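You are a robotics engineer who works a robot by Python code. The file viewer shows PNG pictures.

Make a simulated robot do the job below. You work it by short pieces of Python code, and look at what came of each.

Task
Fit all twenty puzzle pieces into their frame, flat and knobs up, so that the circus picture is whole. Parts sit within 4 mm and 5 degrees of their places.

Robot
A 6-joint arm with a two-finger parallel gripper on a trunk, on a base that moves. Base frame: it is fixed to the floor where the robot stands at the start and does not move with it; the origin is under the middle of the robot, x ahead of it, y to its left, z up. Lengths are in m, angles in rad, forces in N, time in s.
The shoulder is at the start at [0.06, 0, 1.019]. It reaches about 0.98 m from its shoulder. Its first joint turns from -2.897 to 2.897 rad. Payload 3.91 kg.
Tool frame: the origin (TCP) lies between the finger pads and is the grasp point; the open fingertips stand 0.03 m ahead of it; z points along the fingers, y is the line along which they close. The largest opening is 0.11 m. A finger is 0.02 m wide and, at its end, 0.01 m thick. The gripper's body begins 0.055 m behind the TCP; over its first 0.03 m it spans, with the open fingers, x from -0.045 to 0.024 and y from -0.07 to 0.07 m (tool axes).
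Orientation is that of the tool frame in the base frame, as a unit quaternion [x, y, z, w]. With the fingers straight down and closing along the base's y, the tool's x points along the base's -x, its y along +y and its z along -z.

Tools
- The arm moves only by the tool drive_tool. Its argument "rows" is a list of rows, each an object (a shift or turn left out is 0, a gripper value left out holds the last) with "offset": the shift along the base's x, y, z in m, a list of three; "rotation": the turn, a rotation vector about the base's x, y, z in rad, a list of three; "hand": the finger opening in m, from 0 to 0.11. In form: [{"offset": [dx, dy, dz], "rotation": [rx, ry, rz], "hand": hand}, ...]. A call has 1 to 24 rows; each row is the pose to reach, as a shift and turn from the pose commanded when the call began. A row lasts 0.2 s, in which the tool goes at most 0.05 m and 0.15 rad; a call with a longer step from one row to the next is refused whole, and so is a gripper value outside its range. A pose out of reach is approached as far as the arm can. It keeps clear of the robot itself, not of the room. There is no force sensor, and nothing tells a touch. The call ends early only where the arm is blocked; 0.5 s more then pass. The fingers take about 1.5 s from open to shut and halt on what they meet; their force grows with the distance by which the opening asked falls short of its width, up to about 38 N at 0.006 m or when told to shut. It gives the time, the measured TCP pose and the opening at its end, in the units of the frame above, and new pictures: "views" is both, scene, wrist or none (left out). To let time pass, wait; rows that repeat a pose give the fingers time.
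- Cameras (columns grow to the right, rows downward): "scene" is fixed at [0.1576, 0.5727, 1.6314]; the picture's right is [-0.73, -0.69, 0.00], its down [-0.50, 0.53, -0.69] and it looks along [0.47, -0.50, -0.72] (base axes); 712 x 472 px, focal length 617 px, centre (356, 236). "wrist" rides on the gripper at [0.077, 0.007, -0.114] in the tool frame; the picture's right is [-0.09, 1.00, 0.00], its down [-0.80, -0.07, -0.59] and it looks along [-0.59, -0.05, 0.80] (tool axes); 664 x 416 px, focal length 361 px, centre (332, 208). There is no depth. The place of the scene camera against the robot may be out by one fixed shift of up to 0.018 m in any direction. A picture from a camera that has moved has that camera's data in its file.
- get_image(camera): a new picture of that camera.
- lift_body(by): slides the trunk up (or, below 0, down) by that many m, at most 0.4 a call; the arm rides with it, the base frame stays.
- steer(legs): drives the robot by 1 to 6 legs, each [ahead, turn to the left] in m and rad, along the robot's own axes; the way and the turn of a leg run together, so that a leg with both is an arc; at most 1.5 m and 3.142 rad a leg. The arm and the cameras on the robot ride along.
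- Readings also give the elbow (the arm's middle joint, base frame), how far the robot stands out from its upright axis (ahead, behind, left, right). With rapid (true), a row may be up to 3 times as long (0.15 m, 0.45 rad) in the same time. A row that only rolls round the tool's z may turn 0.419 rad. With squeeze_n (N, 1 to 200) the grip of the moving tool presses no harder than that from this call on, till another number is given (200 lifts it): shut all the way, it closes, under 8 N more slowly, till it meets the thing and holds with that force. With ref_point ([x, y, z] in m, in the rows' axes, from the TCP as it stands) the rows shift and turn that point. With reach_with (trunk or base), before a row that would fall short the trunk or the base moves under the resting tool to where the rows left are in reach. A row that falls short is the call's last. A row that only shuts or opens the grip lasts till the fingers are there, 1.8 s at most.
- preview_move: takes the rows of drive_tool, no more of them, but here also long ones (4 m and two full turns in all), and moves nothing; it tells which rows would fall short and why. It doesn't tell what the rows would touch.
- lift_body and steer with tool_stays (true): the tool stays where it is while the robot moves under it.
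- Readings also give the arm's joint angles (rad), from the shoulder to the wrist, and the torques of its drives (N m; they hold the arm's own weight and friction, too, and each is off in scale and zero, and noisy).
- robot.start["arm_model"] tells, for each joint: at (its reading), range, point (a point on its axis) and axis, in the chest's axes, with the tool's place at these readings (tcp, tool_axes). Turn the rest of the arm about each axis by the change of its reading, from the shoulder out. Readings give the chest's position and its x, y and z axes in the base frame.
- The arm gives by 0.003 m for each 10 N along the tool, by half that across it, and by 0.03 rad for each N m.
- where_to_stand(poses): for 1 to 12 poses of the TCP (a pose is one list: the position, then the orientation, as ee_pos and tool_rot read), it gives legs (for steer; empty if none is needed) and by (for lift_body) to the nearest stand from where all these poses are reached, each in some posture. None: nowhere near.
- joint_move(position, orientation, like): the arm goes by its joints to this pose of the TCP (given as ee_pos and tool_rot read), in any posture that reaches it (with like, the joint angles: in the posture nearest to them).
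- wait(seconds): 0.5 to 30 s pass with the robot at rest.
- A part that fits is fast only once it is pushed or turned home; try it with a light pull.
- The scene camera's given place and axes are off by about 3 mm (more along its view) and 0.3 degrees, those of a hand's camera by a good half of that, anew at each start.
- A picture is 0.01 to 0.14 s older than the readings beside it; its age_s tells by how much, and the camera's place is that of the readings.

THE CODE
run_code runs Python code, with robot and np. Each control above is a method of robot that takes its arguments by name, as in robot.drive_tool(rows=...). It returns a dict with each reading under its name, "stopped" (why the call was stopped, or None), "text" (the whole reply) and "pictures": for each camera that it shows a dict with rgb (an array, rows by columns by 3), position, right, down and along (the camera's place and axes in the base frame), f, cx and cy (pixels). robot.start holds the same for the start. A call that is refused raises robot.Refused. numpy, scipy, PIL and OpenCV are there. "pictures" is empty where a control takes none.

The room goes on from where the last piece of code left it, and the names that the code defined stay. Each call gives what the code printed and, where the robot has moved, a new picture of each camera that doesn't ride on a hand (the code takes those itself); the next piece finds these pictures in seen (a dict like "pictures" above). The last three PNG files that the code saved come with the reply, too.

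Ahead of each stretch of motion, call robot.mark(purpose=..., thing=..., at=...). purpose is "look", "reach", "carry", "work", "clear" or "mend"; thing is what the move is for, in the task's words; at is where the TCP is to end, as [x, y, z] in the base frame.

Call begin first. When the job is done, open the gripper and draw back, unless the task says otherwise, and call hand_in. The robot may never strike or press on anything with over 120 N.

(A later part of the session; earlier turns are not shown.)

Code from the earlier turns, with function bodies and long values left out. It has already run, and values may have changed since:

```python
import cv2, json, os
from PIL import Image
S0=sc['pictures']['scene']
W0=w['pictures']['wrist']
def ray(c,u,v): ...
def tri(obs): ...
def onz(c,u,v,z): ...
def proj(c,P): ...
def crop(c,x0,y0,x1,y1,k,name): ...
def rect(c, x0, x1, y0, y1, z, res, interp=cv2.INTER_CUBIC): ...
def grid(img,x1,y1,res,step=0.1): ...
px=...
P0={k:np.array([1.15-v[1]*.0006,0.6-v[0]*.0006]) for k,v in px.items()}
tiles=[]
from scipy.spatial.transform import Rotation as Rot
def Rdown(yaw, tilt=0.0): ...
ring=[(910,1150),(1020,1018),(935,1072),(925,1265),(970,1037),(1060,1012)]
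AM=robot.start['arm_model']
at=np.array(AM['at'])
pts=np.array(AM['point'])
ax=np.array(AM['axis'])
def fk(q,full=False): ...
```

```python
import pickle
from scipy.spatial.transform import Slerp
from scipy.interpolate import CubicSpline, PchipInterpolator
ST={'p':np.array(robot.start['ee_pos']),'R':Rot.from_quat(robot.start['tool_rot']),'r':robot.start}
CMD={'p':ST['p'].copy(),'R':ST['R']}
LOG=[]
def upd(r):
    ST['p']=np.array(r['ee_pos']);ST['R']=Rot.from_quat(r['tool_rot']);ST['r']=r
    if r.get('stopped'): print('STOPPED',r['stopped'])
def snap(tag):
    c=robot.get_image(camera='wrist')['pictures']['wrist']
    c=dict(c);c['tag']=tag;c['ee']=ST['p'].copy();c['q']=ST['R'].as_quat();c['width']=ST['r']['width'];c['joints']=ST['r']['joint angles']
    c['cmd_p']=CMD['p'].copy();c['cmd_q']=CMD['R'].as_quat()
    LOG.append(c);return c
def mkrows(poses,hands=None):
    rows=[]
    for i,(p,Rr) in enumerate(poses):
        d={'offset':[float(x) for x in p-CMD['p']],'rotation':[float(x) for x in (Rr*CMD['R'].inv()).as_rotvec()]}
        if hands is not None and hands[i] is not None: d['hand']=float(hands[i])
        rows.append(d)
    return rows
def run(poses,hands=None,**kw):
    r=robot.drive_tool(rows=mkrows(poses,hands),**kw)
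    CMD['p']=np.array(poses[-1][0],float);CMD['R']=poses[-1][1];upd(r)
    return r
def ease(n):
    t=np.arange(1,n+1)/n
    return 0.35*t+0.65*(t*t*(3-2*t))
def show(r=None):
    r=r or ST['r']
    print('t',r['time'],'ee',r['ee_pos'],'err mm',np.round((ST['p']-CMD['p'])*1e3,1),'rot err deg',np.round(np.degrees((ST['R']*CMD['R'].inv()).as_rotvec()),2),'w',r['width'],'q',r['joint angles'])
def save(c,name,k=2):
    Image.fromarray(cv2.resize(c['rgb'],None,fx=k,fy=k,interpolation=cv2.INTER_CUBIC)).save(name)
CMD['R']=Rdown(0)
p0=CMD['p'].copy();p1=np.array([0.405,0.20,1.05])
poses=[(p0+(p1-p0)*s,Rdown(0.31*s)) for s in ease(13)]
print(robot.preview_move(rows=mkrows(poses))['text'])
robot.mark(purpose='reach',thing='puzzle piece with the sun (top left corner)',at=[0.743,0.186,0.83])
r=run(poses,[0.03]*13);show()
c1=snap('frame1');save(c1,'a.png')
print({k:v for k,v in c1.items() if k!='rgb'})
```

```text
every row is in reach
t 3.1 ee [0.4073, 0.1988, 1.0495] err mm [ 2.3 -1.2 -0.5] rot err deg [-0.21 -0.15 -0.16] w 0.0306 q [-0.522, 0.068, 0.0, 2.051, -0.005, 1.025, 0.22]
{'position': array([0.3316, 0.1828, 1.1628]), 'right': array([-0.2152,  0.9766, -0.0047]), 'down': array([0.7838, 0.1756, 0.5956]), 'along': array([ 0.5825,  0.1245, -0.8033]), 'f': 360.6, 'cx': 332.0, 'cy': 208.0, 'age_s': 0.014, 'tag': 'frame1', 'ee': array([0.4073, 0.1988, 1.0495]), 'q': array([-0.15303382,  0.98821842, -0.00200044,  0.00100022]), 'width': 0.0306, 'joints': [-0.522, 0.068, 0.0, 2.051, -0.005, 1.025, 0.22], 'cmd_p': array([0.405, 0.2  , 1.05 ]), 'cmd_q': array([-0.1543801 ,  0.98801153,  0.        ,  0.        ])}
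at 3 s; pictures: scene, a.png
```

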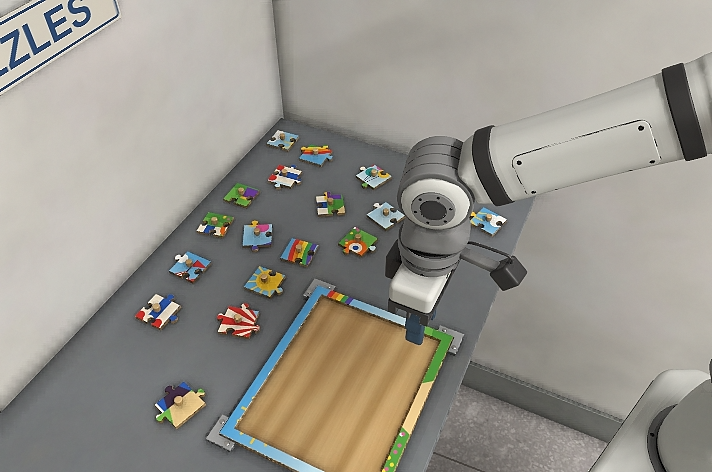

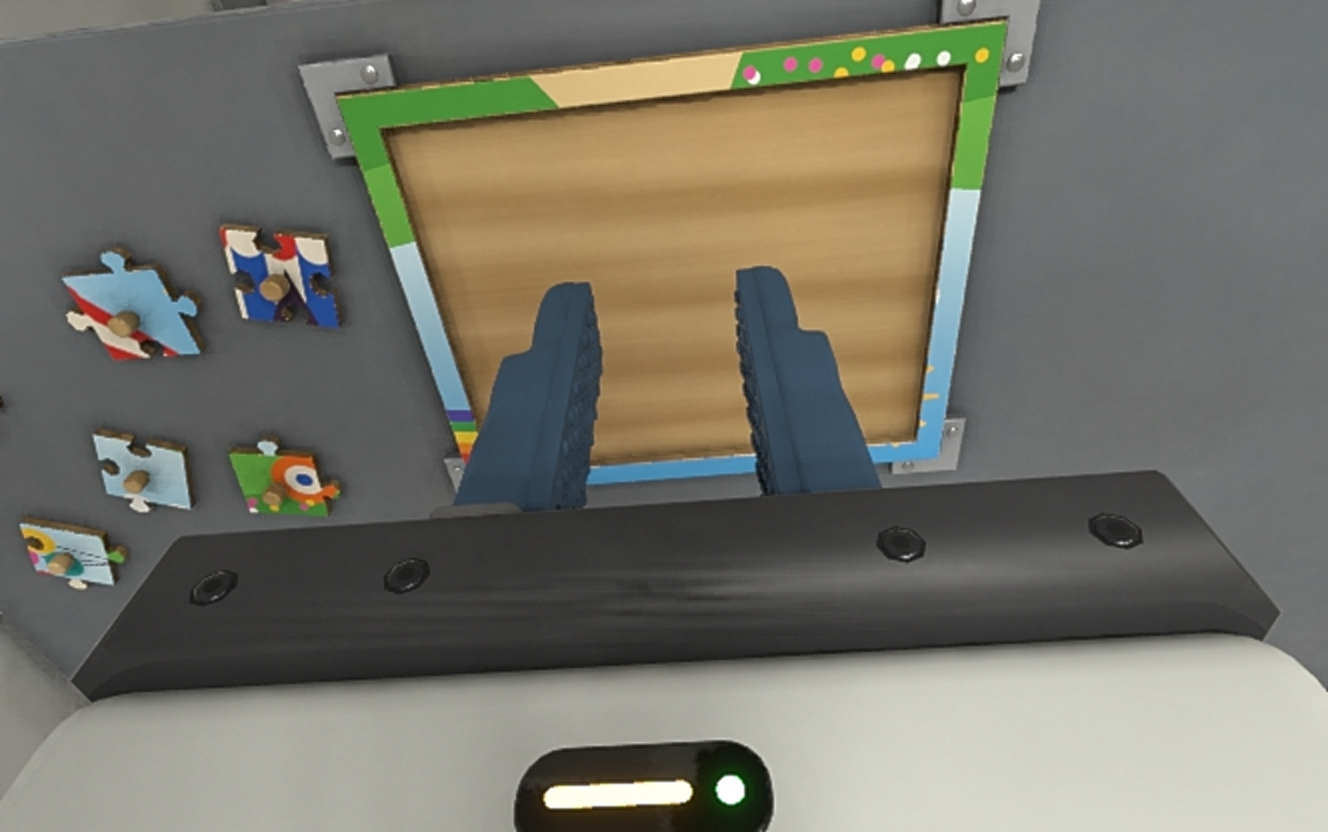

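```python
robot.mark(purpose='reach',thing='puzzle piece with the sun (top left corner)',at=[0.743,0.186,0.83])
r=robot.steer(legs=[[0.152,-0.40]]);upd(r);print(r['text'])
CMD['p']=ST['p'].copy();CMD['R']=ST['R']
c2=snap('aftersteer');save(c2,'a.png')
print({k:v for k,v in c2.items() if k!='rgb'})
```

```text
STOPPED stopped in leg 1: the robot was blocked (the scanner: something stands in the base's way); the commanded pose is now the measured one
time: 8.9
ee_pos: [0.5871, 0.0258, 1.0492]
tool_rot: [0.026, 1.0, -0.002, 0.0]
width: 0.0306
joint angles: [-0.522, 0.068, 0.0, 2.051, -0.003, 1.023, 0.22]
joint torques: [-0.27, -11.92, -0.29, -8.4, -0.02, 0.03, 0.03]
elbow: [0.2564, -0.03, 1.4164]
trunk travel left (down, up): [-0.444, 0.166]
robot x, y, heading: [0.1316, -0.0184, -0.354]
stands out: [0.463, 0.26, 0.263, 0.263]
chest position: [0.1369, -0.0175, 1.0179]
chest axes: [[0.9367, -0.3502, -0.0001], [0.3502, 0.9367, 0.0], [0.0001, 0.0, 1.0]]
stopped in leg 1: the robot was blocked (the scanner: something stands in the base's way); the commanded pose is now the measured one
{'position': array([0.5133, 0.0376, 1.1634]), 'right': array([ 0.1405,  0.9901, -0.0035]), 'down': array([ 0.7957, -0.1108,  0.5955]), 'along': array([ 0.5891, -0.0864, -0.8034]), 'f': 360.6, 'cx': 332.0, 'cy': 208.0, 'age_s': 0.042, 'tag': 'aftersteer', 'ee': array([0.5871, 0.0258, 1.0492]), 'q': array([ 0.02599116,  0.99966017, -0.00199932,  0.        ]), 'width': 0.0306, 'joints': [-0.522, 0.068, 0.0, 2.051, -0.003, 1.023, 0.22], 'cmd_p': array([0.5871, 0.0258, 1.0492]), 'cmd_q': array([ 0.02599116,  0.99966017, -0.00199932,  0.        ])}
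at 9 s; pictures: scene, a.png
```

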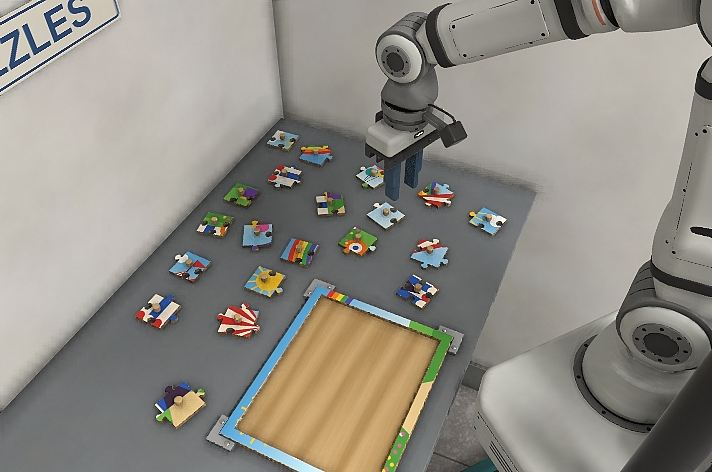

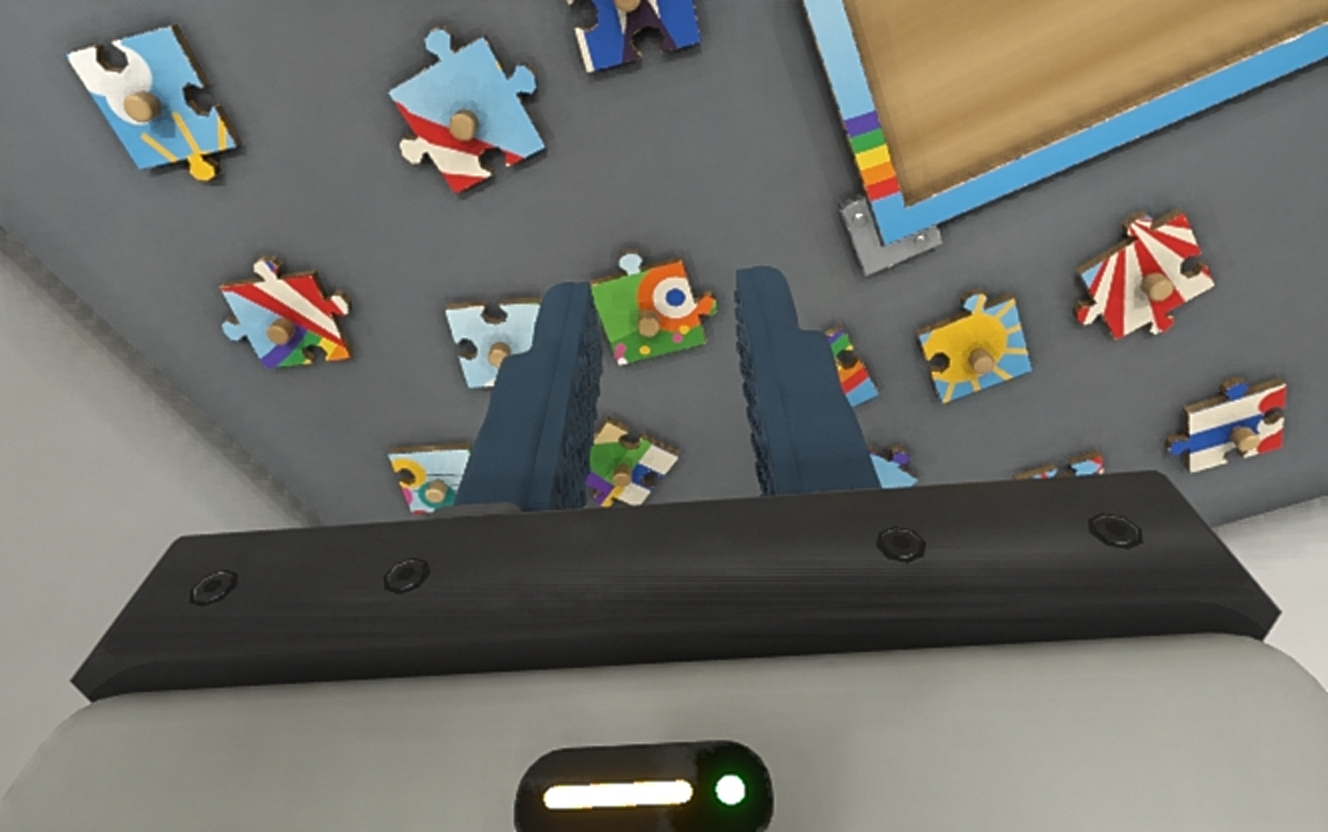

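```python
W0=dict(W0);W0['tag']='start';W0['ee']=np.array(robot.start['ee_pos']);W0['q']=np.array(robot.start['tool_rot']);W0['width']=0.11
LOG.insert(0,W0)
def tile(c,p,z,half=0.05,n=400):
    return rect(c,p[0]-half,p[0]+half,p[1]-half,p[1]+half,z,2*half/n)[:n,:n].copy()
# height by matching the same piece in two wrist views
def ncc_shift(ca,cb,p,z):
    a=tile(ca,p,z,0.05,250).astype(np.float32);b=tile(cb,p,z,0.05,250).astype(np.float32)
    m=cv2.matchTemplate(b,a[55:195,55:195],cv2.TM_CCOEFF_NORMED);_,mx,_,l=cv2.minMaxLoc(m)
    return np.array([-(l[1]-55),-(l[0]-55)])*0.4,round(mx,2)
off=np.array([0.008,-0.008])
for z in (0.78,0.79,0.80):
    print(z,'T 0-2',ncc_shift(W0,c2,P0['T']+off,z),'S 1-2',ncc_shift(c1,c2,P0['S']+off,z),'N 1-2',ncc_shift(c1,c2,P0['N']+off,z),'R 0-1',ncc_shift(W0,c1,P0['R']+off,z))
Image.fromarray(np.vstack([np.hstack([tile(c2,P0[k]+off,0.795) for k in 'TSP']),np.hstack([tile(c2,P0[k]+off,0.795) for k in 'NKM'])])).save('a.png')
```

```text
0.78 T 0-2 (array([ -9.2, -20.4]), 0.9) S 1-2 (array([-10.8,  10. ]), 0.95) N 1-2 (array([-10.4,  10. ]), 0.98) R 0-1 (array([-2. ,  7.2]), 0.47)
0.79 T 0-2 (array([ -4.4, -12.4]), 0.9) S 1-2 (array([-5.6,  6. ]), 0.93) N 1-2 (array([-5.6,  6. ]), 0.96) R 0-1 (array([  1.2, -18.4]), 0.89)
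0.8 T 0-2 (array([ 0., -4.]), 0.9) S 1-2 (array([-0.8,  1.6]), 0.94) N 1-2 (array([-0.4,  2. ]), 0.94) R 0-1 (array([ 0.8, -6.4]), 0.9)
at 9 s; pictures: a.png
```

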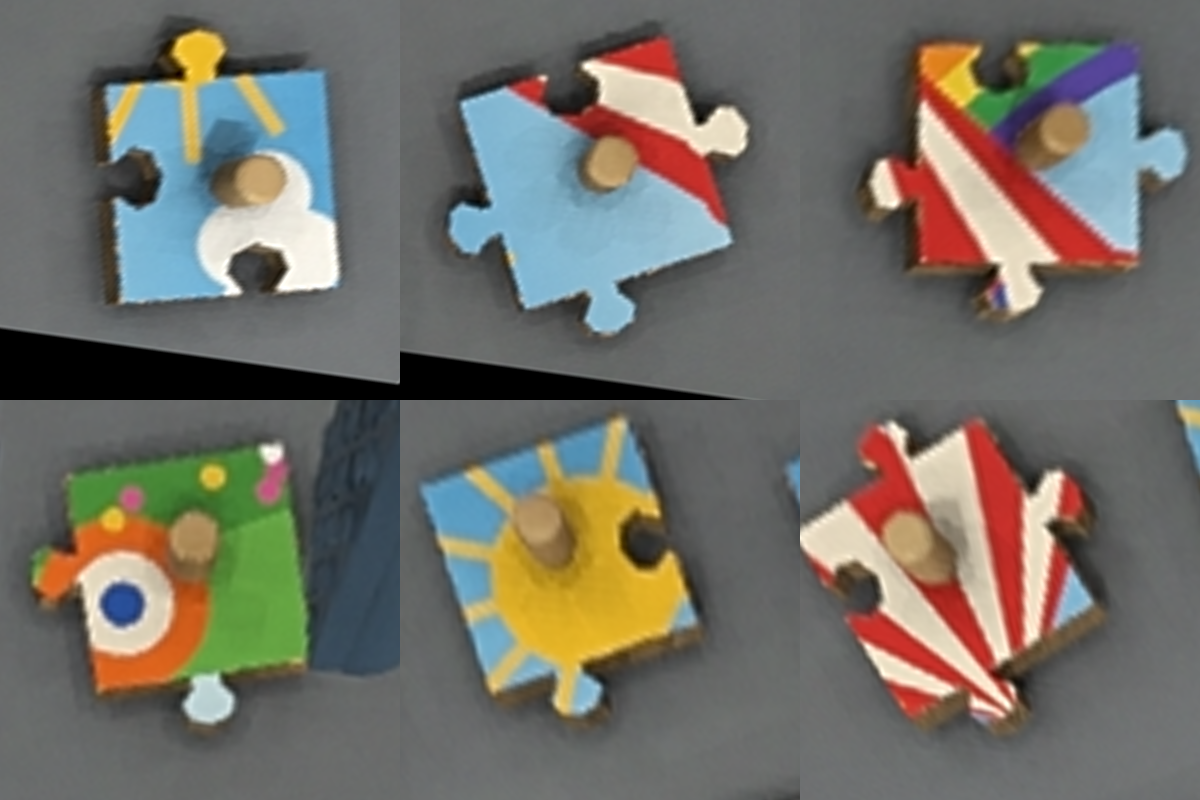

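```python
def yaw_of(Rr):
    x=Rr.apply([0,1,0]);return np.arctan2(-x[0],x[1])
def line_to(p1,R1,n=None,vmax=0.042,wmax=0.125):
    p0=CMD['p'];R0=CMD['R'];p1=np.array(p1,float)
    rv=(R1*R0.inv()).as_rotvec()
    if n is None: n=int(max(2,np.ceil(1.33*max(np.linalg.norm(p1-p0)/vmax,np.linalg.norm(rv)/wmax))))
    return [(p0+(p1-p0)*s,Rot.from_rotvec(rv*s)*R0) for s in ease(n)]
kn=onz(c2,490.5,180,0.8175);print(kn)
poses=line_to([kn[0],kn[1],0.888],Rdown(0.31))
print(len(poses),robot.preview_move(rows=mkrows(poses))['text'])
robot.mark(purpose='reach',thing='puzzle piece with the sun (top left corner)',at=[kn[0],kn[1],0.836])
r=run(poses,[0.06]*len(poses));show()
c3=snap('hoverK');save(c3,'a.png')
print({k:v for k,v in c3.items() if k!='rgb'})
```

```text
[0.7526856  0.18283833 0.8175    ]
9 every row is in reach
t 11.3 ee [0.7529, 0.183, 0.8864] err mm [ 0.2  0.2 -1.6] rot err deg [ 0.13 -0.1   0.18] w 0.0603 q [-0.735, 0.716, 0.0, 1.538, 0.002, 0.887, 0.063]
{'position': array([0.6769, 0.1642, 1.0003]), 'right': array([-0.2227,  0.9749,  0.002 ]), 'down': array([0.7822, 0.1775, 0.5971]), 'along': array([ 0.5818,  0.1345, -0.8021]), 'f': 360.6, 'cx': 332.0, 'cy': 208.0, 'age_s': 0.026, 'tag': 'hoverK', 'ee': array([0.7529, 0.183 , 0.8864]), 'q': array([-0.15596242,  0.98776198,  0.00099976,  0.00099976]), 'width': 0.0603, 'joints': [-0.735, 0.716, 0.0, 1.538, 0.002, 0.887, 0.063], 'cmd_p': array([0.7526856 , 0.18283833, 0.888     ]), 'cmd_q': array([-0.1543801 ,  0.98801153,  0.        ,  0.        ])}
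at 11 s; pictures: scene, a.png
```

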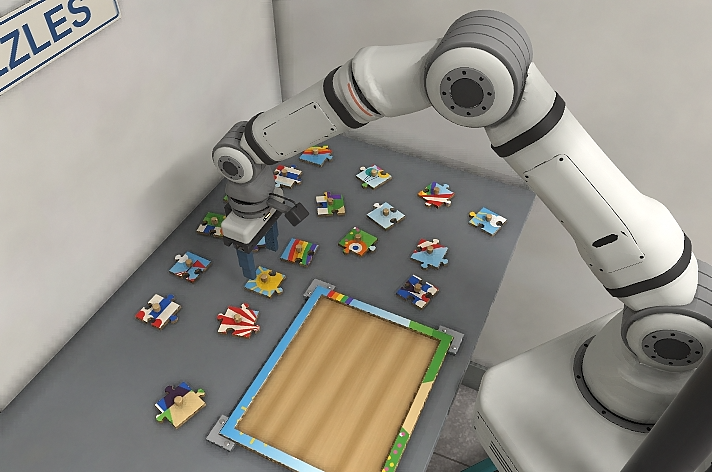

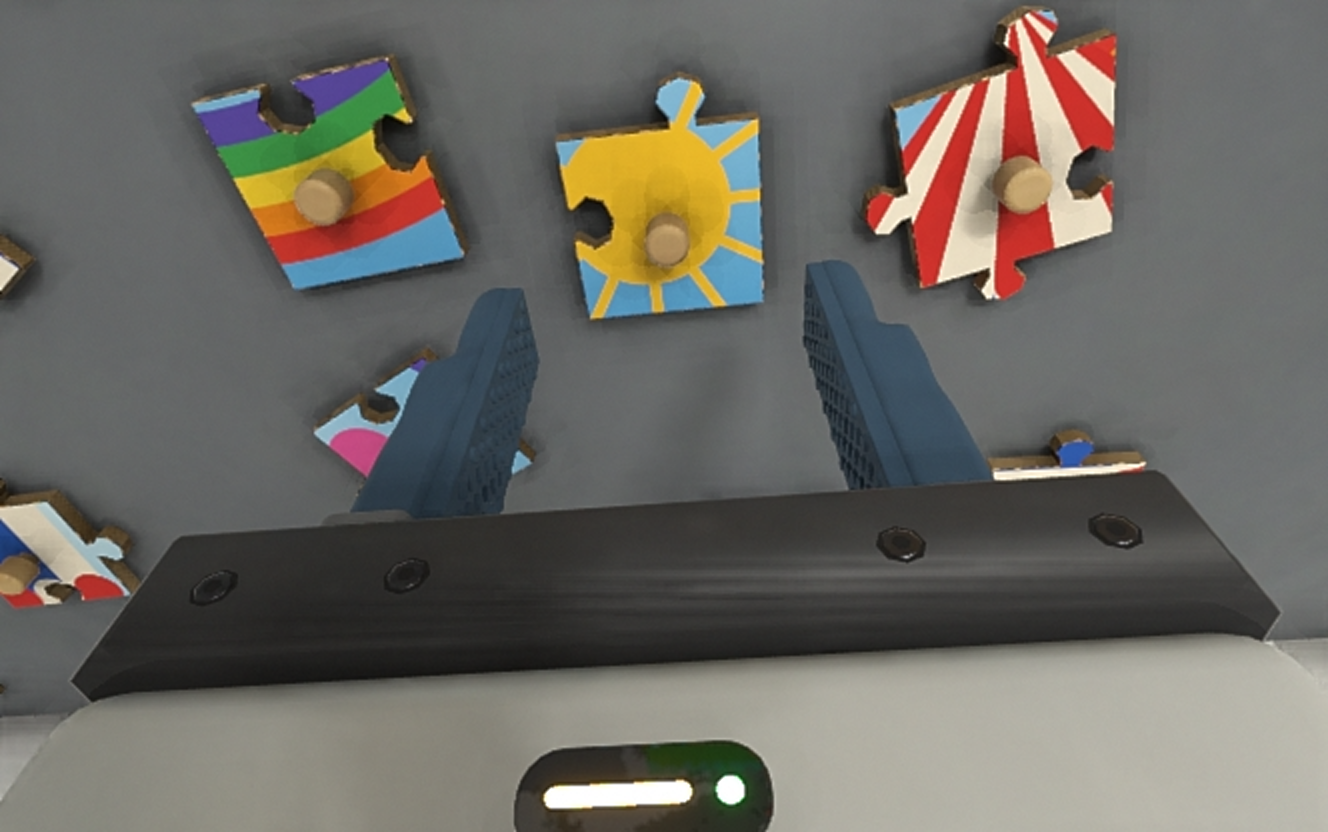

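```python
for z in (0.800,0.803,0.806):
    print(z,'K',ncc_shift(c2,c3,P0['K']+off,z),'M',ncc_shift(c2,c3,P0['M']+off,z))
a=tile(c3,P0['K']+np.array([0.001,-0.003]),0.8035,0.045,900);b=tile(c3,P0['M']+np.array([0.001,-0.003]),0.8035,0.045,900)
Image.fromarray(np.hstack([a,b])).save('a.png')
crop(c3,80,15,400,175,5,'b.png')
crop(c3,350,0,600,250,5,'c.png')
```

```text
0.8 K (array([-4. , -3.6]), 0.94) M (array([-4.8, -2.4]), 0.95)
0.803 K (array([-3.2, -2.4]), 0.95) M (array([-3.6, -2. ]), 0.95)
0.806 K (array([-2. , -1.2]), 0.95) M (array([-2.4, -1.6]), 0.95)
at 11 s; pictures: a.png, b.png, c.png
```

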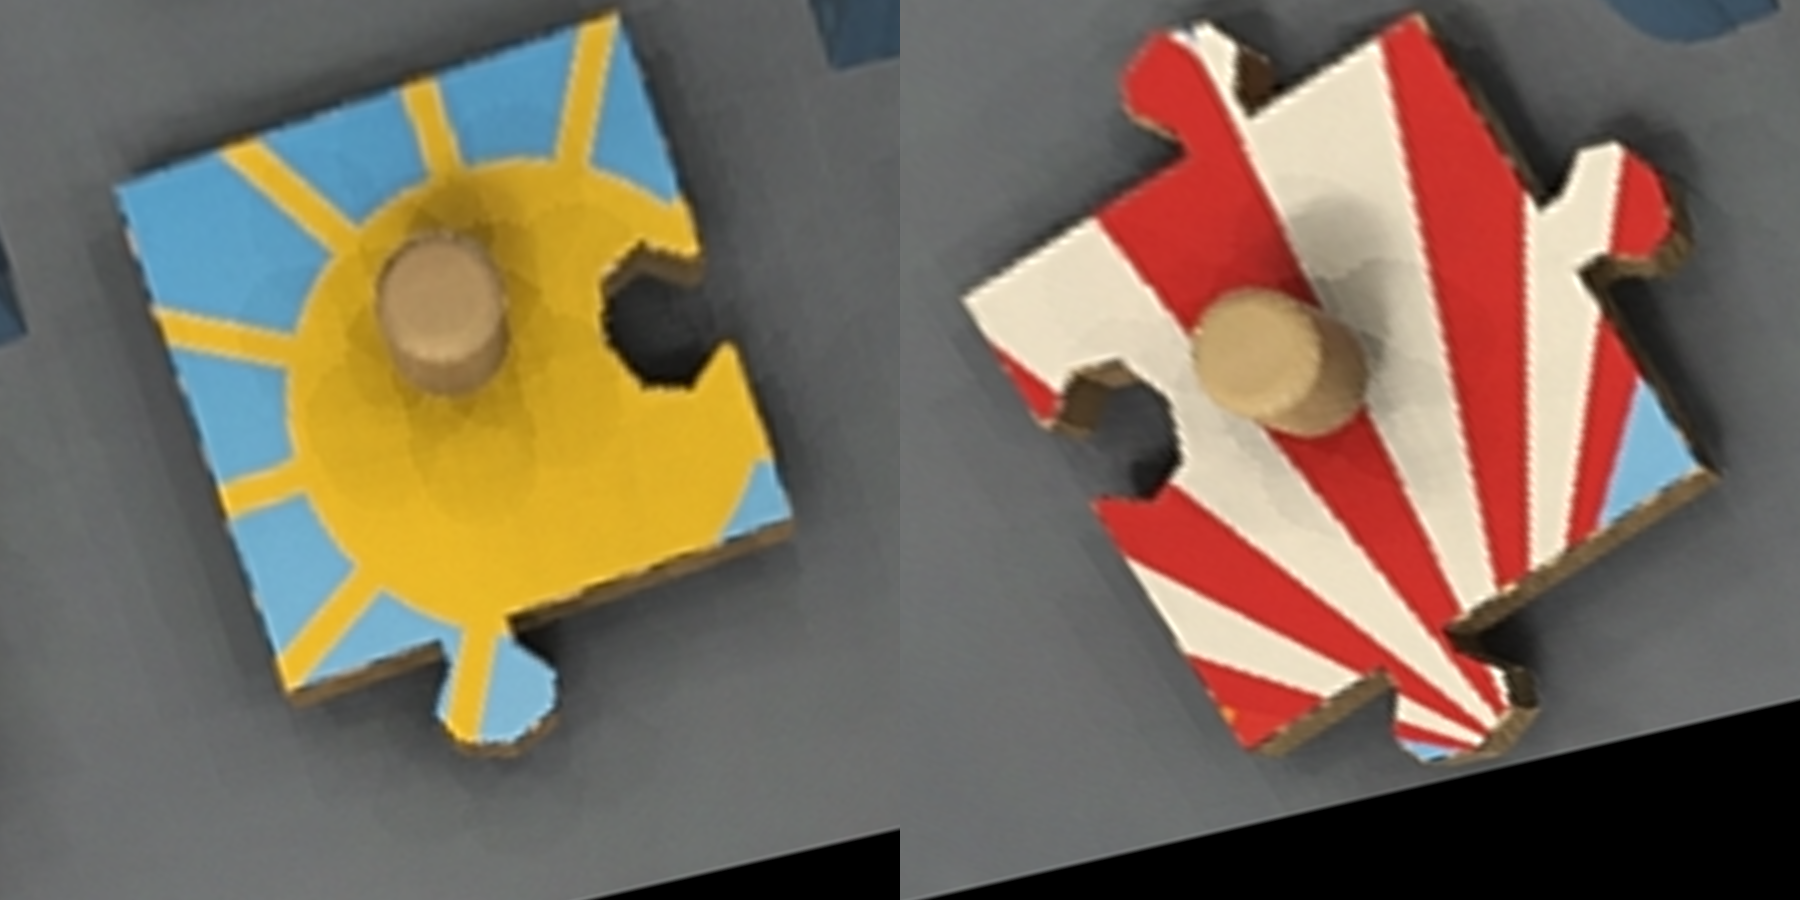

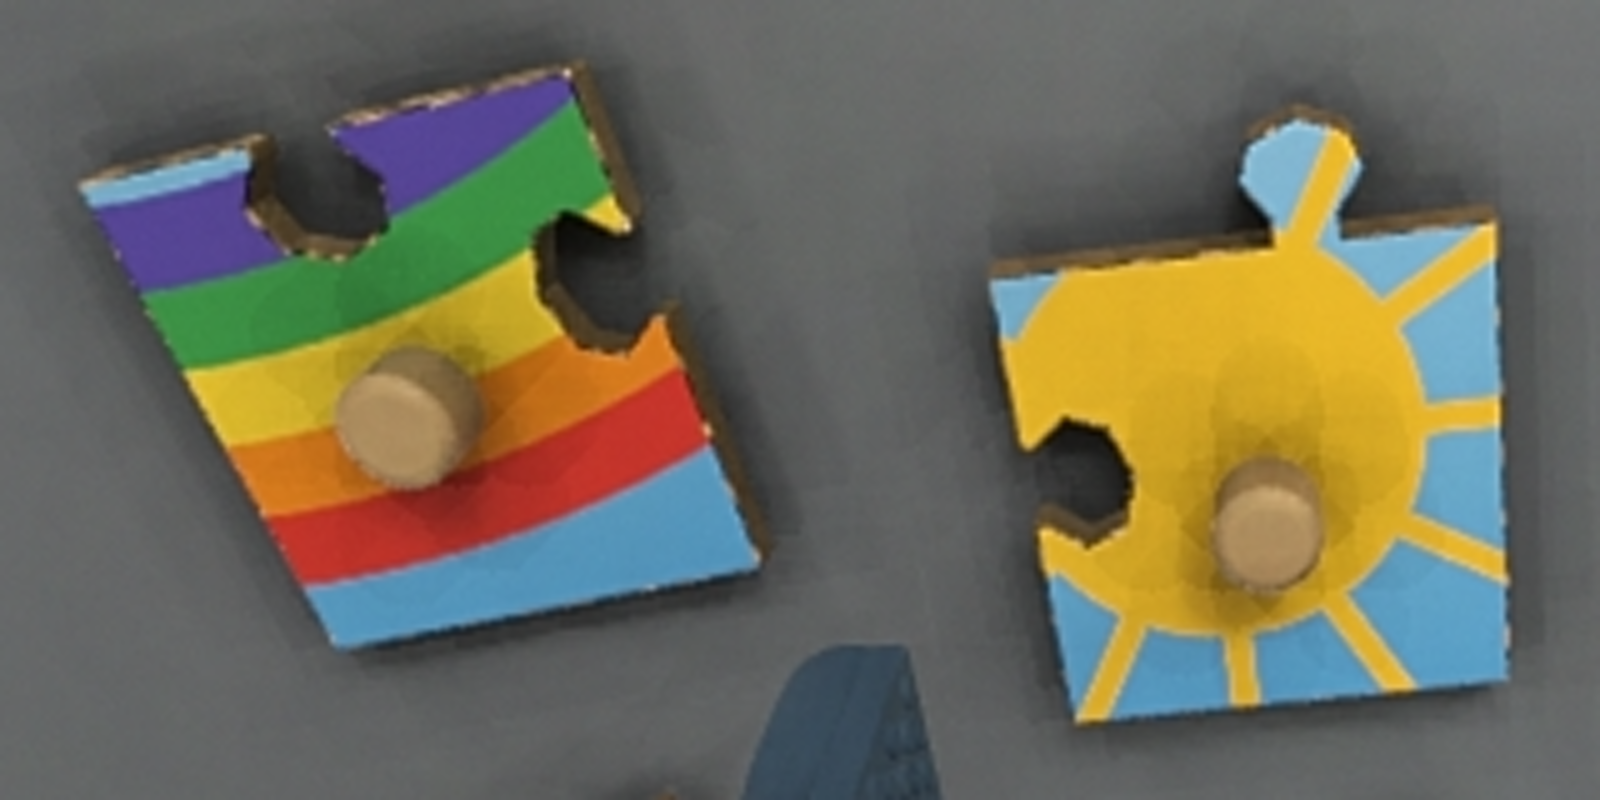

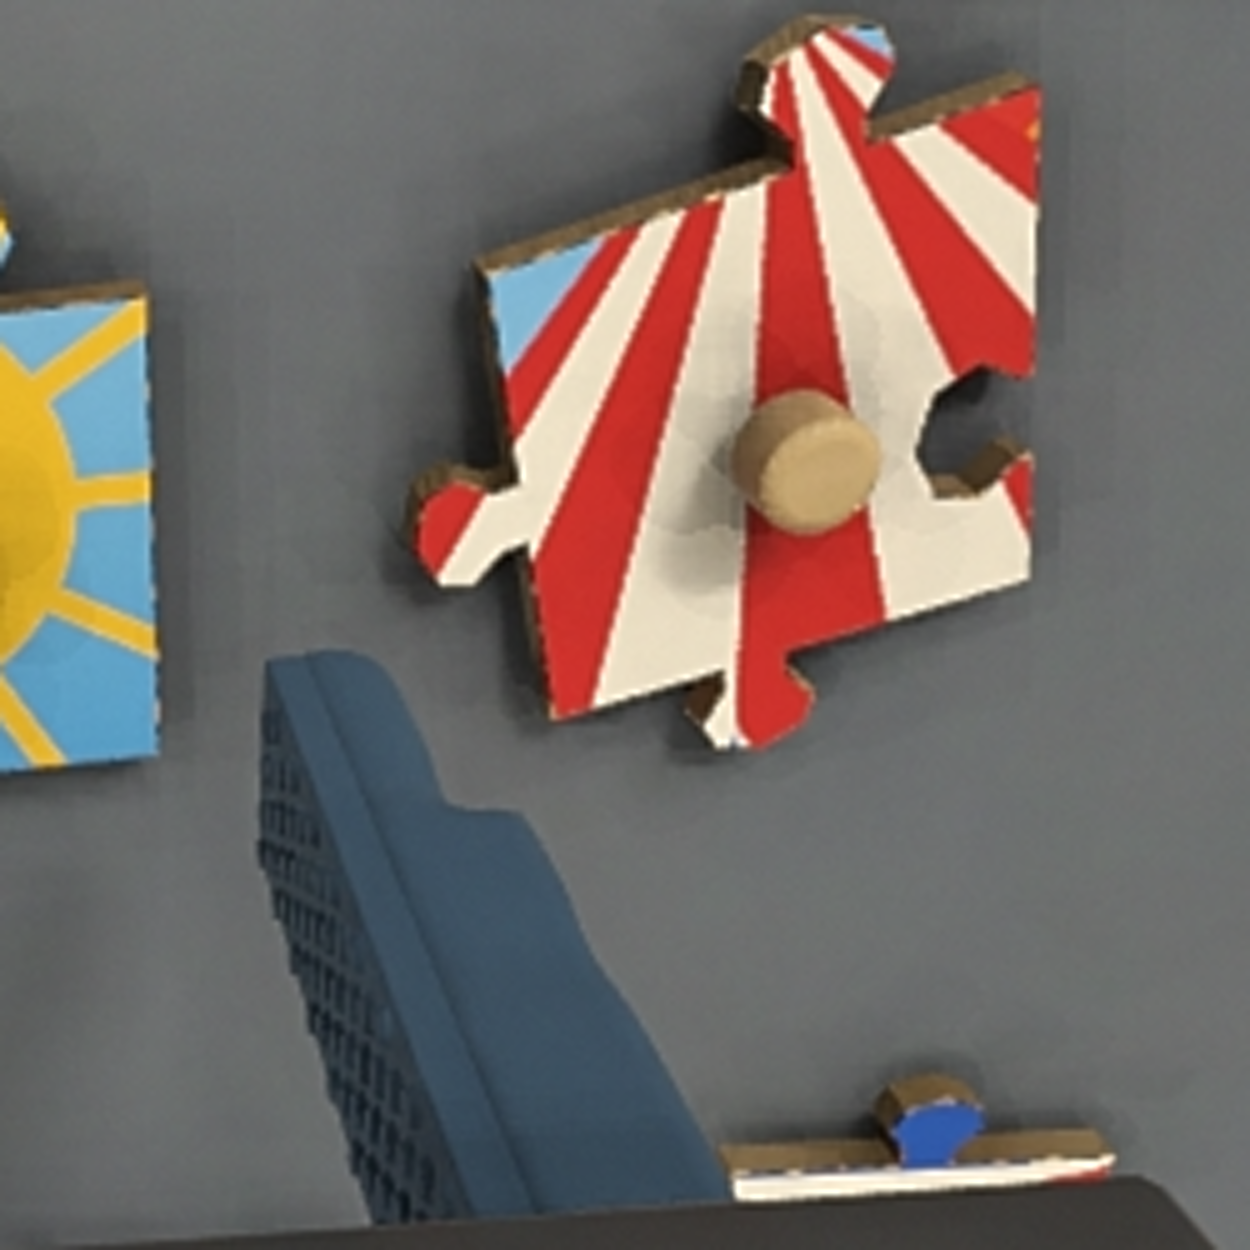

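```python
from scipy.optimize import least_squares
from scipy.ndimage import map_coordinates, gaussian_filter1d
LAY=['KTFBL','ASMPH','OCRGJ','NEQID']
SLOT={k:(i,j) for i,row in enumerate(LAY) for j,k in enumerate(row)}
TYP=dict(K=[0,0,1,-1],T=[0,1,-1,-1],F=[0,1,-1,-1],B=[0,1,1,1],L=[0,-1,-1,0],A=[-1,0,-1,-1],S=[1,1,1,-1],M=[1,1,1,-1],P=[-1,1,1,1],H=[1,-1,1,0],
 O=[1,0,-1,-1],C=[-1,1,1,1],R=[-1,-1,-1,-1],G=[-1,1,1,-1],J=[-1,1,1,0],N=[1,0,0,1],E=[-1,-1,0,-1],Q=[1,1,0,1],I=[-1,-1,0,1],D=[-1,-1,0,0])
PHI0=dict(K=18,T=-87,F=-75,B=110,L=22,A=200,S=110,M=210,P=3,H=145,O=-2,C=20,R=183,G=104,J=-90,N=187,E=122,Q=0,I=52,D=110)
def camR(c):
    M=np.stack([c['right'],c['down'],c['along']],1);U,_,Vt=np.linalg.svd(M);return U@Vt
def mkcam(c,Rm,p):
    d=dict(c);d['right'],d['down'],d['along']=Rm[:,0],Rm[:,1],Rm[:,2];d['position']=np.array(p);return d
# camera in tool frame, from each reading
for c in LOG:
    Rt=Rot.from_quat(c['q']).as_matrix()
    print(c['tag'],np.round(Rt.T@(c['position']-c['ee'])*1e3,1),np.round(Rot.from_matrix(Rt.T@camR(c)).as_rotvec(),4))
RCT=Rot.from_matrix([Rot.from_quat(c['q']).as_matrix().T@camR(c) for c in LOG]).mean().as_matrix()
PCT=np.mean([Rot.from_quat(c['q']).as_matrix().T@(c['position']-c['ee']) for c in LOG],0)
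TC=mkcam(LOG[0],RCT,PCT)
def handmask(w):
    m=np.zeros((416,664),np.uint8)
    for sg in (1,-1):
        for (z0,z1,hx,t) in ((0.0,0.031,0.0105,0.0105),(-0.06,0.006,0.0135,0.0195)):
            P=np.array([[x,sg*y,z] for x in(-hx,hx) for y in (w/2,w/2+t) for z in(z0,z1)])
            cv2.fillConvexPoly(m,cv2.convexHull(np.round(proj(TC,P)).astype(np.int32)),1)
    cv2.fillPoly(m,[np.array([(88,267),(581,233),(642,305),(664,340),(664,416),(0,416),(0,385),(33,340)])],1)
    return m
ims=[]
for c in (W0,c3):
    im=c['rgb'].copy();m=handmask(c['width']);cs,_=cv2.findContours(m,cv2.RETR_LIST,cv2.CHAIN_APPROX_NONE);cv2.drawContours(im,cs,-1,(255,0,0),1);ims.append(im[100:300])
Image.fromarray(cv2.resize(np.vstack(ims),None,fx=2.6,fy=2.6,interpolation=cv2.INTER_CUBIC)).save('a.png')
```

```text
start [  75.9    6.3 -114.9] [-0.4823 -0.5267  1.5969]
frame1 [  76.8    7.2 -113.4] [-0.4806 -0.5271  1.599 ]
aftersteer [  74.3    7.5 -114.2] [-0.4826 -0.5268  1.5978]
hoverK [  77.8    5.7 -114.1] [-0.4827 -0.5273  1.5972]
at 11 s; pictures: a.png
```

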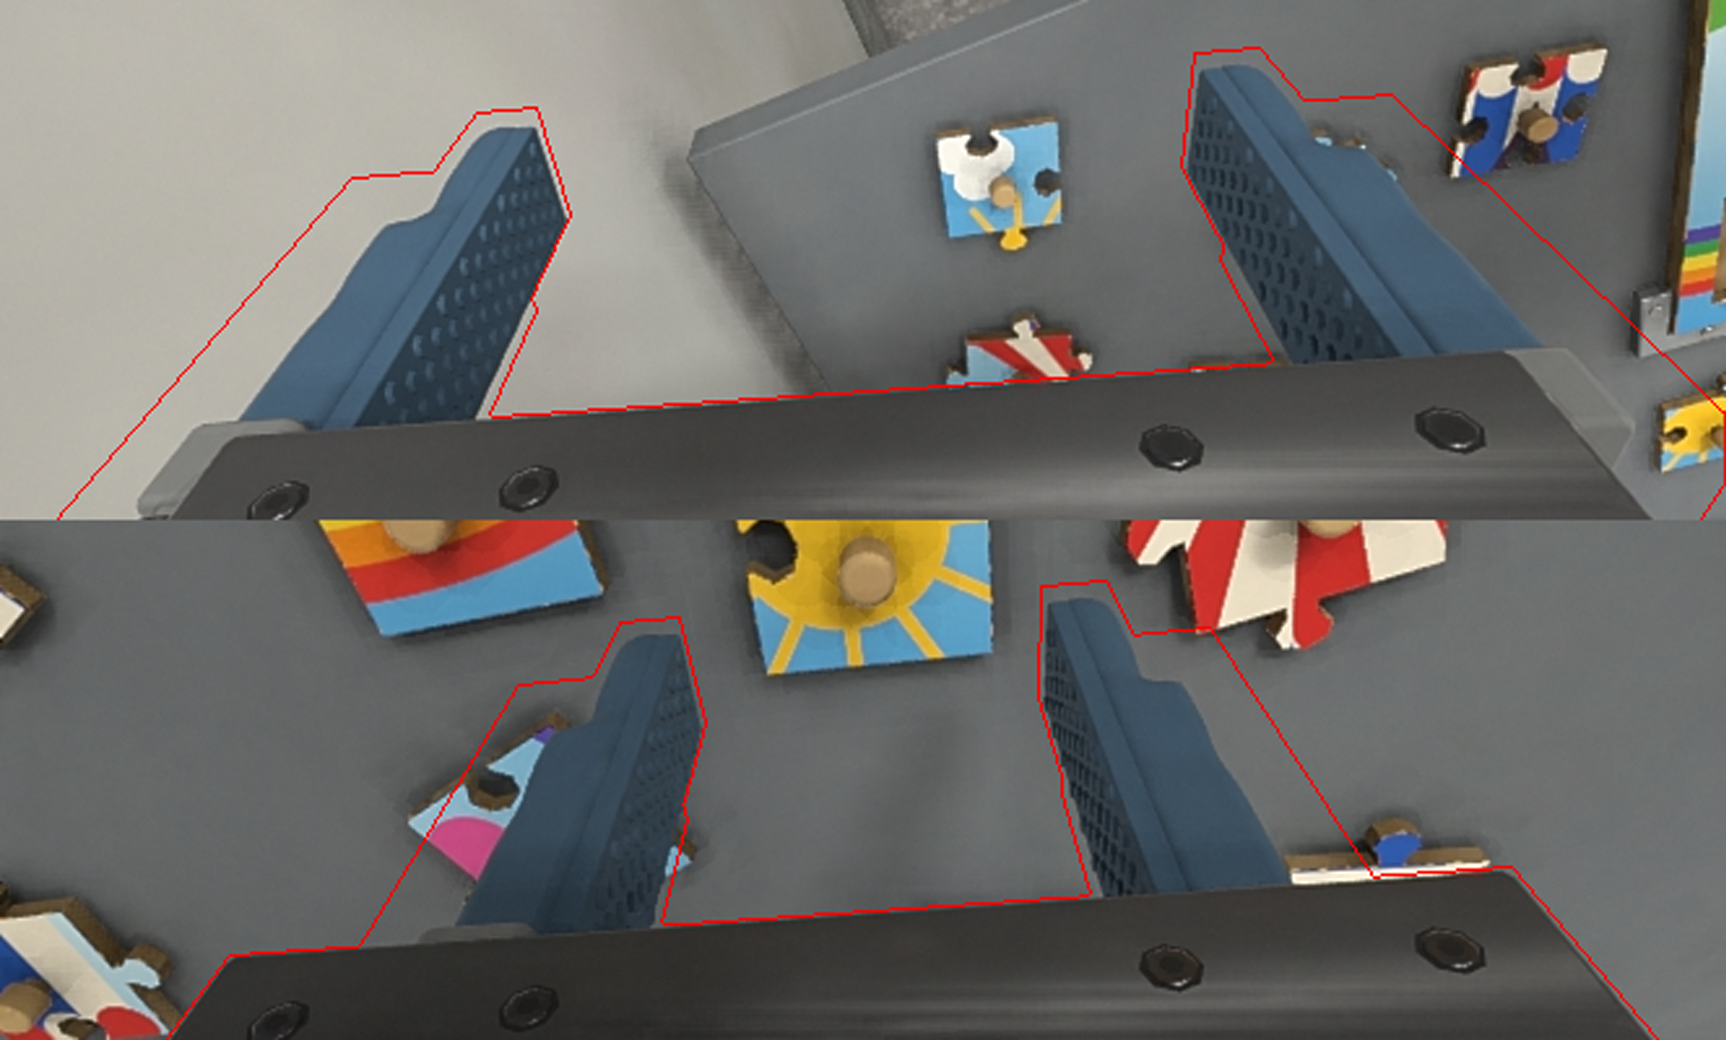

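```python
def handmask(w):
    m=np.zeros((416,664),np.uint8)
    for sg in (1,-1):
        for (z0,z1,hx,t) in ((0.0,0.030,0.0105,0.0105),(-0.06,0.003,0.0105,0.0175)):
            P=np.array([[x-0.0012,sg*y,z] for x in(-hx-0.001,hx) for y in (w/2-0.0005,w/2+t) for z in(z0,z1)])
            cv2.fillConvexPoly(m,cv2.convexHull(np.round(proj(TC,P)).astype(np.int32)),1)
    cv2.fillPoly(m,[np.array([(88,267),(581,233),(642,305),(664,340),(664,416),(0,416),(0,385),(33,340)])],1)
    m=cv2.dilate(m,np.ones((5,5),np.uint8));m[:2]=1;m[:,:2]=1;m[:,-2:]=1
    return m
def prep(c):
    if 'fl' not in c:
        c['fl']=c['rgb'].astype(np.float32)
        c['mask']=handmask(c['width']) if 'width' in c else np.zeros(c['rgb'].shape[:2],np.uint8)
    return c
def samp(c,uv,interp=cv2.INTER_CUBIC):
    uv=uv.astype(np.float32);return cv2.remap(c['fl'],uv[...,0],uv[...,1],interp,borderMode=cv2.BORDER_REPLICATE)
def vis(c,uv):
    uv=uv.astype(np.float32);return cv2.remap(c['mask'],uv[...,0],uv[...,1],cv2.INTER_NEAREST,borderMode=cv2.BORDER_CONSTANT,borderValue=1)==0
def find_edges(c,P,N,r,minG=12):
    # P (n,3) points, N (n,3) outward normals; returns pixel of edge, validity, strength
    n=41;ts=np.linspace(-1,1,n)*(r+0.0007)
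    T=np.cross([0,0,1.],N)
    uv=proj(c,P[:,None]+N[:,None]*ts[None,:,None])
    I=sum(samp(c,proj(c,(P+T*d)[:,None]+N[:,None]*ts[None,:,None])) for d in(-0.0005,0,0.0005))/3
    ok=vis(c,uv).all(1)
    Tp=proj(c,P+T*1e-4)-proj(c,P);Tp/=np.linalg.norm(Tp,axis=1,keepdims=True);Np=np.stack([-Tp[:,1],Tp[:,0]],1)
    st=np.abs(((uv[:,1]-uv[:,0])*Np).sum(1))
    sig=max(0.5/np.median(st),0.6)
    G=np.linalg.norm(gaussian_filter1d(I,sig,axis=1,order=1,mode='nearest'),axis=2)/st[:,None]
    Wt=G*np.exp(-0.5*(ts/(1.5*r))**2)
    pk=np.zeros_like(G,bool);pk[:,1:-1]=(G[:,1:-1]>=G[:,:-2])&(G[:,1:-1]>=G[:,2:])
    i=np.argmax(Wt*pk,1).clip(1,n-2);a=np.arange(len(P))
    g0,g1,g2=G[a,i-1],G[a,i],G[a,i+1];d=0.5*(g0-g2)/np.minimum(g0-2*g1+g2,-1e-6)
    t=ts[i]+d.clip(-1,1)*(ts[1]-ts[0])
    ok&=(g1>minG)&pk[a,i]&(np.abs(t)<=r*1.15)
    return proj(c,P+N*t[:,None]),Np,ok,g1,t
NRM=np.array([[1,0],[0,1],[-1,0],[0,-1]],float)
TABOFF={}
def ekey(k,s):
    i,j=SLOT[k];return [('h',i,j),('v',i,j),('h',i+1,j),('v',i,j+1)][s]
def straight_pts(k,hs,step=0.001):
    # local (U,V) points of the straight parts of the outline
    P=[];N=[];Sd=[]
    for s in range(4):
        n=NRM[s];e=np.array([0,1.]) if s%2==0 else np.array([1.,0])
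        a=np.arange(-hs+0.0025,hs-0.002,step)
        if TYP[k][s]:
            o=TABOFF.get(ekey(k,s))
            a=a[np.abs(a)>0.014] if o is None else a[np.abs(a-o)>0.0075]
        P+=list(n*hs+a[:,None]*e);N+=[n]*len(a);Sd+=[s]*len(a)
    return np.array(P),np.array(N),np.array(Sd)
def R2(a): return np.array([[np.cos(a),-np.sin(a)],[np.sin(a),np.cos(a)]])
def to3(pose,P,z,N=None):
    Q=np.c_[P@R2(pose[2]).T+pose[:2],np.full(len(P),z)]
    return Q if N is None else (Q,np.c_[N@R2(pose[2]).T,np.zeros(len(N))])
HS=0.0265
def fit_piece(c,k,pose,z,rs=(0.005,0.003,0.0015,0.001),freez=False,hs=None):
    prep(c);hs=hs or HS;P,N,Sd=straight_pts(k,hs);x=np.r_[pose,z].astype(float)
    for r in rs:
        Q,Nn=to3(x[:3],P,x[3],N);uv,Np,ok,g,t=find_edges(c,Q,Nn,r)
        if ok.sum()<12: return None
        x0=x.copy()
        def f(d):
            y=x0+np.r_[d[:3],d[3] if freez else 0]*[1e-3,1e-3,0.02,1e-3]
            return np.r_[((proj(c,to3(y[:3],P[ok],y[3]))-uv[ok])*Np[ok]).sum(1),0.03*d]
        s=least_squares(f,np.zeros(4),loss='cauchy',f_scale=0.35 if r<0.002 else 1.0)
        x=x0+np.r_[s.x[:3],s.x[3] if freez else 0]*[1e-3,1e-3,0.02,1e-3]
    res=s.fun[:-4];inl=np.abs(res)<0.6
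    return dict(pose=x[:3],z=x[3],rms=np.sqrt(np.mean(res[inl]**2)),n=[int((Sd[ok][inl]==q).sum()) for q in range(4)],P=P[ok][inl],Nl=N[ok][inl],uv=uv[ok][inl],Np=Np[ok][inl],sd=Sd[ok][inl],res=res[inl])
def coarse(c,k,p,phi,z,rng=0.012,drot=8):
    prep(c);n=int((0.05+rng)/0.0005)
    xs=np.arange(-n,n+1)*0.0005;X,Y=np.meshgrid(p[0]+xs,p[1]+xs,indexing='ij')
    uv=proj(c,np.stack([X,Y,np.full_like(X,z)],-1));I=cv2.GaussianBlur(samp(c,uv),(0,0),1.0);V=vis(c,uv)
    gx=cv2.Sobel(I,-1,0,1);gy=cv2.Sobel(I,-1,1,0)
    P,N,_=straight_pts(k,HS);m=int(rng/0.0005);best=(-1,)
    for a in np.radians(np.arange(-drot,drot+.1,1.5))+phi:
        Q=np.round(P@R2(a).T/0.0005).astype(int)+n;Nn=N@R2(a).T;S=np.zeros((2*m+1,2*m+1))
        Gs=[np.minimum(np.linalg.norm(gx*d[0]+gy*d[1],axis=2),300)*V for d in (NRM[:2]@R2(a).T)]
        for q,nn in zip(Q,N): S+=Gs[int(nn[0]==0)][q[0]-m:q[0]+m+1,q[1]-m:q[1]+m+1]
        i=np.unravel_index(S.argmax(),S.shape)
        if S[i]>best[0]: best=(S[i],np.array([p[0]+(i[0]-m)*0.0005,p[1]+(i[1]-m)*0.0005,a]))
    return best[1]
OBS=[]
ZP=0.8035
for ci,(c,ks) in enumerate([(W0,'TR'),(c1,'SRONJ'),(c2,'TSPNKMG'),(c3,'LKM')]):
    for k in ks:
        p=coarse(c,k,P0[k]+[0.004,-0.004],np.radians(PHI0[k]),ZP)
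        f=fit_piece(c,k,p,ZP,rs=(0.002,0.0012,0.001))
        f2=fit_piece(c,k,f['pose'],ZP,rs=(0.0012,0.001),freez=True)
        print(ci,k,np.round(f['pose'][:2]*1e3,1),round(np.degrees(f['pose'][2]),1),f['n'],round(f['rms'],2),'free z',round(f2['z'],4),round(f2['rms'],2),np.round((f['pose'][:2]-P0[k])*1e3,1))
        OBS.append((ci,k,f2))
```

```text
0 T [ 559.7 -212.2] -85.8 [49, 21, 21, 21] 0.18 free z 0.8054 0.15 [ 8.5 -6.4]
0 R [546.3  16.7] 185.5 [21, 17, 21, 21] 0.22 free z 0.8054 0.19 [ 7.1 -2.5]
1 S [588.8 -69.4] 107.7 [21, 20, 18, 21] 0.21 free z 0.805 0.19 [11.8 -4.6]
1 R [547.3  14.7] 185.6 [20, 14, 21, 20] 0.21 free z 0.8048 0.22 [ 8.1 -4.5]
1 O [713.  -87.8] -3.4 [21, 49, 21, 21] 0.16 free z 0.8054 0.14 [11.2 -5. ]
1 N [ 7.044e+02 -7.000e-01] 188.4 [21, 49, 49, 21] 0.18 free z 0.8045 0.18 [10.4 -4.9]
1 J [ 808.9 -157.8] -93.0 [21, 21, 21, 49] 0.16 free z 0.8051 0.15 [11.7 -7.8]
2 T [ 561.5 -213.5] -85.8 [49, 21, 21, 21] 0.21 free z 0.8058 0.12 [10.3 -7.7]
2 S [589.9 -69.1] 107.6 [21, 19, 16, 21] 0.25 free z 0.8063 0.15 [12.9 -4.3]
2 P [ 682.5 -204.5] -0.2 [21, 19, 16, 21] 0.23 free z 0.8065 0.22 [15.5 -9.5]
2 N [ 7.057e+02 -1.000e-01] 188.5 [16, 8, 49, 18] 0.18 free z 0.8041 0.18 [11.7 -4.3]
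2 K [756.8 184.9] 19.0 [49, 49, 21, 21] 0.15 free z 0.8049 0.13 [13.6 -1.1]
2 M [721.9 271.8] 211.8 [19, 21, 21, 16] 0.27 free z 0.8063 0.18 [11.1  0.6]
2 G [837.5 352.5] 106.3 [21, 21, 21, 21] 0.18 free z 0.8056 0.14 [13.3  1.5]
3 L [762.7  91.6] 23.9 [49, 5, 8, 47] 0.23 free z 0.8053 0.19 [ 9.9 -5.6]
3 K [754.1 182.9] 19.0 [49, 45, 9, 10] 0.26 free z 0.805 0.2 [10.9 -3.1]
3 M [718.7 270.1] 212.0 [15, 19, 19, 4] 0.26 free z 0.805 0.17 [ 7.9 -1.1]
at 11 s; pictures: none, as the robot has not moved
```

```python
ZF=0.808
a,b,cc=[onz(c1,u/2-.25,v/2-.25,ZF) for u,v in [(383,129),(962,65),(917,441)]]
print(a,b,cc,np.linalg.norm(a-b),np.linalg.norm(b-cc),np.linalg.norm(onz(c1,338/2,98/2,ZF)-onz(c1,1007/2,22/2,ZF)))
FR=dict(pose=np.array([*((a+cc)/2)[:2],np.arctan2(*(cc-b)[[1,0]])]),z=ZF,a=np.linalg.norm(b-cc)/2,b=np.linalg.norm(a-b)/2,bw=0.0165)
def frame_pts(F,step=0.002):
    P=[];N=[];Sd=[]
    for o in (0,1):
        A=F['a']+o*F['bw'];B=F['b']+o*F['bw']
        for s in range(4):
            n=NRM[s];e=np.array([0,1.]) if s%2==0 else np.array([1.,0]);h,l=(A,B) if s%2==0 else (B,A)
            t=np.arange(-l+0.003,l-0.0025,step);P+=list(n*h+t[:,None]*e);N+=[n if o else -n]*len(t);Sd+=[s+4*o]*len(t)
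    return np.array(P),np.array(N),np.array(Sd)
def frame_model(P,Sd,F,F0):
    n=NRM[Sd%4];d=np.where(Sd%2==0,F['a']-F0['a'],F['b']-F0['b'])+(Sd>=4)*(F['bw']-F0['bw'])
    return P+n*d[:,None]
def fit_frame(c,F,rs=(0.004,0.002,0.0012),free=(1,1,1,0,0,0,0)):
    prep(c);F=dict(F);free=np.array(free)
    for r in rs:
        P,N,Sd=frame_pts(F);Q,Nn=to3(F['pose'],P,F['z'],N);uv,Np,ok,g,t=find_edges(c,Q,Nn,r)
        def mk(d):
            d=d*free;return dict(pose=F['pose']+d[:3]*[1e-3,1e-3,0.01],z=F['z']+d[3]*1e-3,a=F['a']+d[4]*1e-3,b=F['b']+d[5]*1e-3,bw=F['bw']+d[6]*1e-3)
        def f(d):
            G=mk(d);return np.r_[((proj(c,to3(G['pose'],frame_model(P[ok],Sd[ok],G,F),G['z']))-uv[ok])*Np[ok]).sum(1),0.03*d]
        s=least_squares(f,np.zeros(7),loss='cauchy',f_scale=0.35 if r<0.002 else 1.0);F0=F;F=mk(s.x)
    res=s.fun[:-7];inl=np.abs(res)<0.8
    return F,dict(P=P[ok][inl],sd=Sd[ok][inl],uv=uv[ok][inl],Np=Np[ok][inl],F0=F0,res=res[inl],rms=np.sqrt(np.mean(res[inl]**2)),n=[int((Sd[ok][inl]==q).sum()) for q in range(8)])
FR,o1=fit_frame(c1,FR,free=(1,1,1,0,1,1,1));print(FR,o1['n'],o1['rms'],[round(o1['res'][o1['sd']==q].mean(),2) for q in range(8)])
F2,o2=fit_frame(c2,FR);print(F2,o2['n'],o2['rms'])
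F0_,o0=fit_frame(W0,FR);print(F0_,o0['n'],o0['rms'])
def draw(c,Qs,name,k=2,box=None,cols=None):
    x0,y0,x1,y1=box or (0,0,c['rgb'].shape[1],c['rgb'].shape[0])
    im=cv2.resize(c['rgb'][y0:y1,x0:x1],None,fx=k,fy=k,interpolation=cv2.INTER_CUBIC)
    for i,Q in enumerate(Qs):
        uv=proj(c,Q) if Q.shape[1]==3 else Q
        for u,v in uv:
            if abs(u)<3000 and abs(v)<3000: cv2.circle(im,(int(round(((u-x0+.5)*k-.5)*16)),int(round(((v-y0+.5)*k-.5)*16))),14,(cols or [(255,0,255),(0,255,0),(255,0,0),(0,255,255)])[i%len(cols or 'abcd')],-1,cv2.LINE_AA,4)
    if name: Image.fromarray(im).save(name)
    return im
_=draw(c1,[o1['uv']],'a.png',4,(140,0,540,260))
```

```text
[0.45251122 0.07123019 0.808     ] [0.3677815  0.32587313 0.808     ] [0.57294464 0.39638366 0.808     ] 0.26836943392710666 0.21694158687705367 0.3016150518823237
{'pose': array([0.51261163, 0.23244508, 0.32153027]), 'z': np.float64(0.808), 'a': np.float64(0.10871167908227129), 'b': np.float64(0.13599800372537763), 'bw': np.float64(0.015451334351892379)} [50, 106, 132, 73, 56, 112, 132, 92] 0.2448454256604631 [np.float64(-0.03), np.float64(0.02), np.float64(-0.07), np.float64(0.08), np.float64(-0.03), np.float64(0.03), np.float64(-0.08), np.float64(0.05)]
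{'pose': array([0.5144975 , 0.23290904, 0.32037182]), 'z': np.float64(0.808), 'a': np.float64(0.10871167908227129), 'b': np.float64(0.13599800372537763), 'bw': np.float64(0.015451334351892379)} [91, 0, 0, 48, 97, 0, 0, 60] 0.2515630065080027
{'pose': array([0.51223019, 0.23425332, 0.31971994]), 'z': np.float64(0.808), 'a': np.float64(0.10871167908227129), 'b': np.float64(0.13599800372537763), 'bw': np.float64(0.015451334351892379)} [1, 0, 0, 11, 9, 0, 0, 105] 0.308967494211617
at 11 s; pictures: a.png
```

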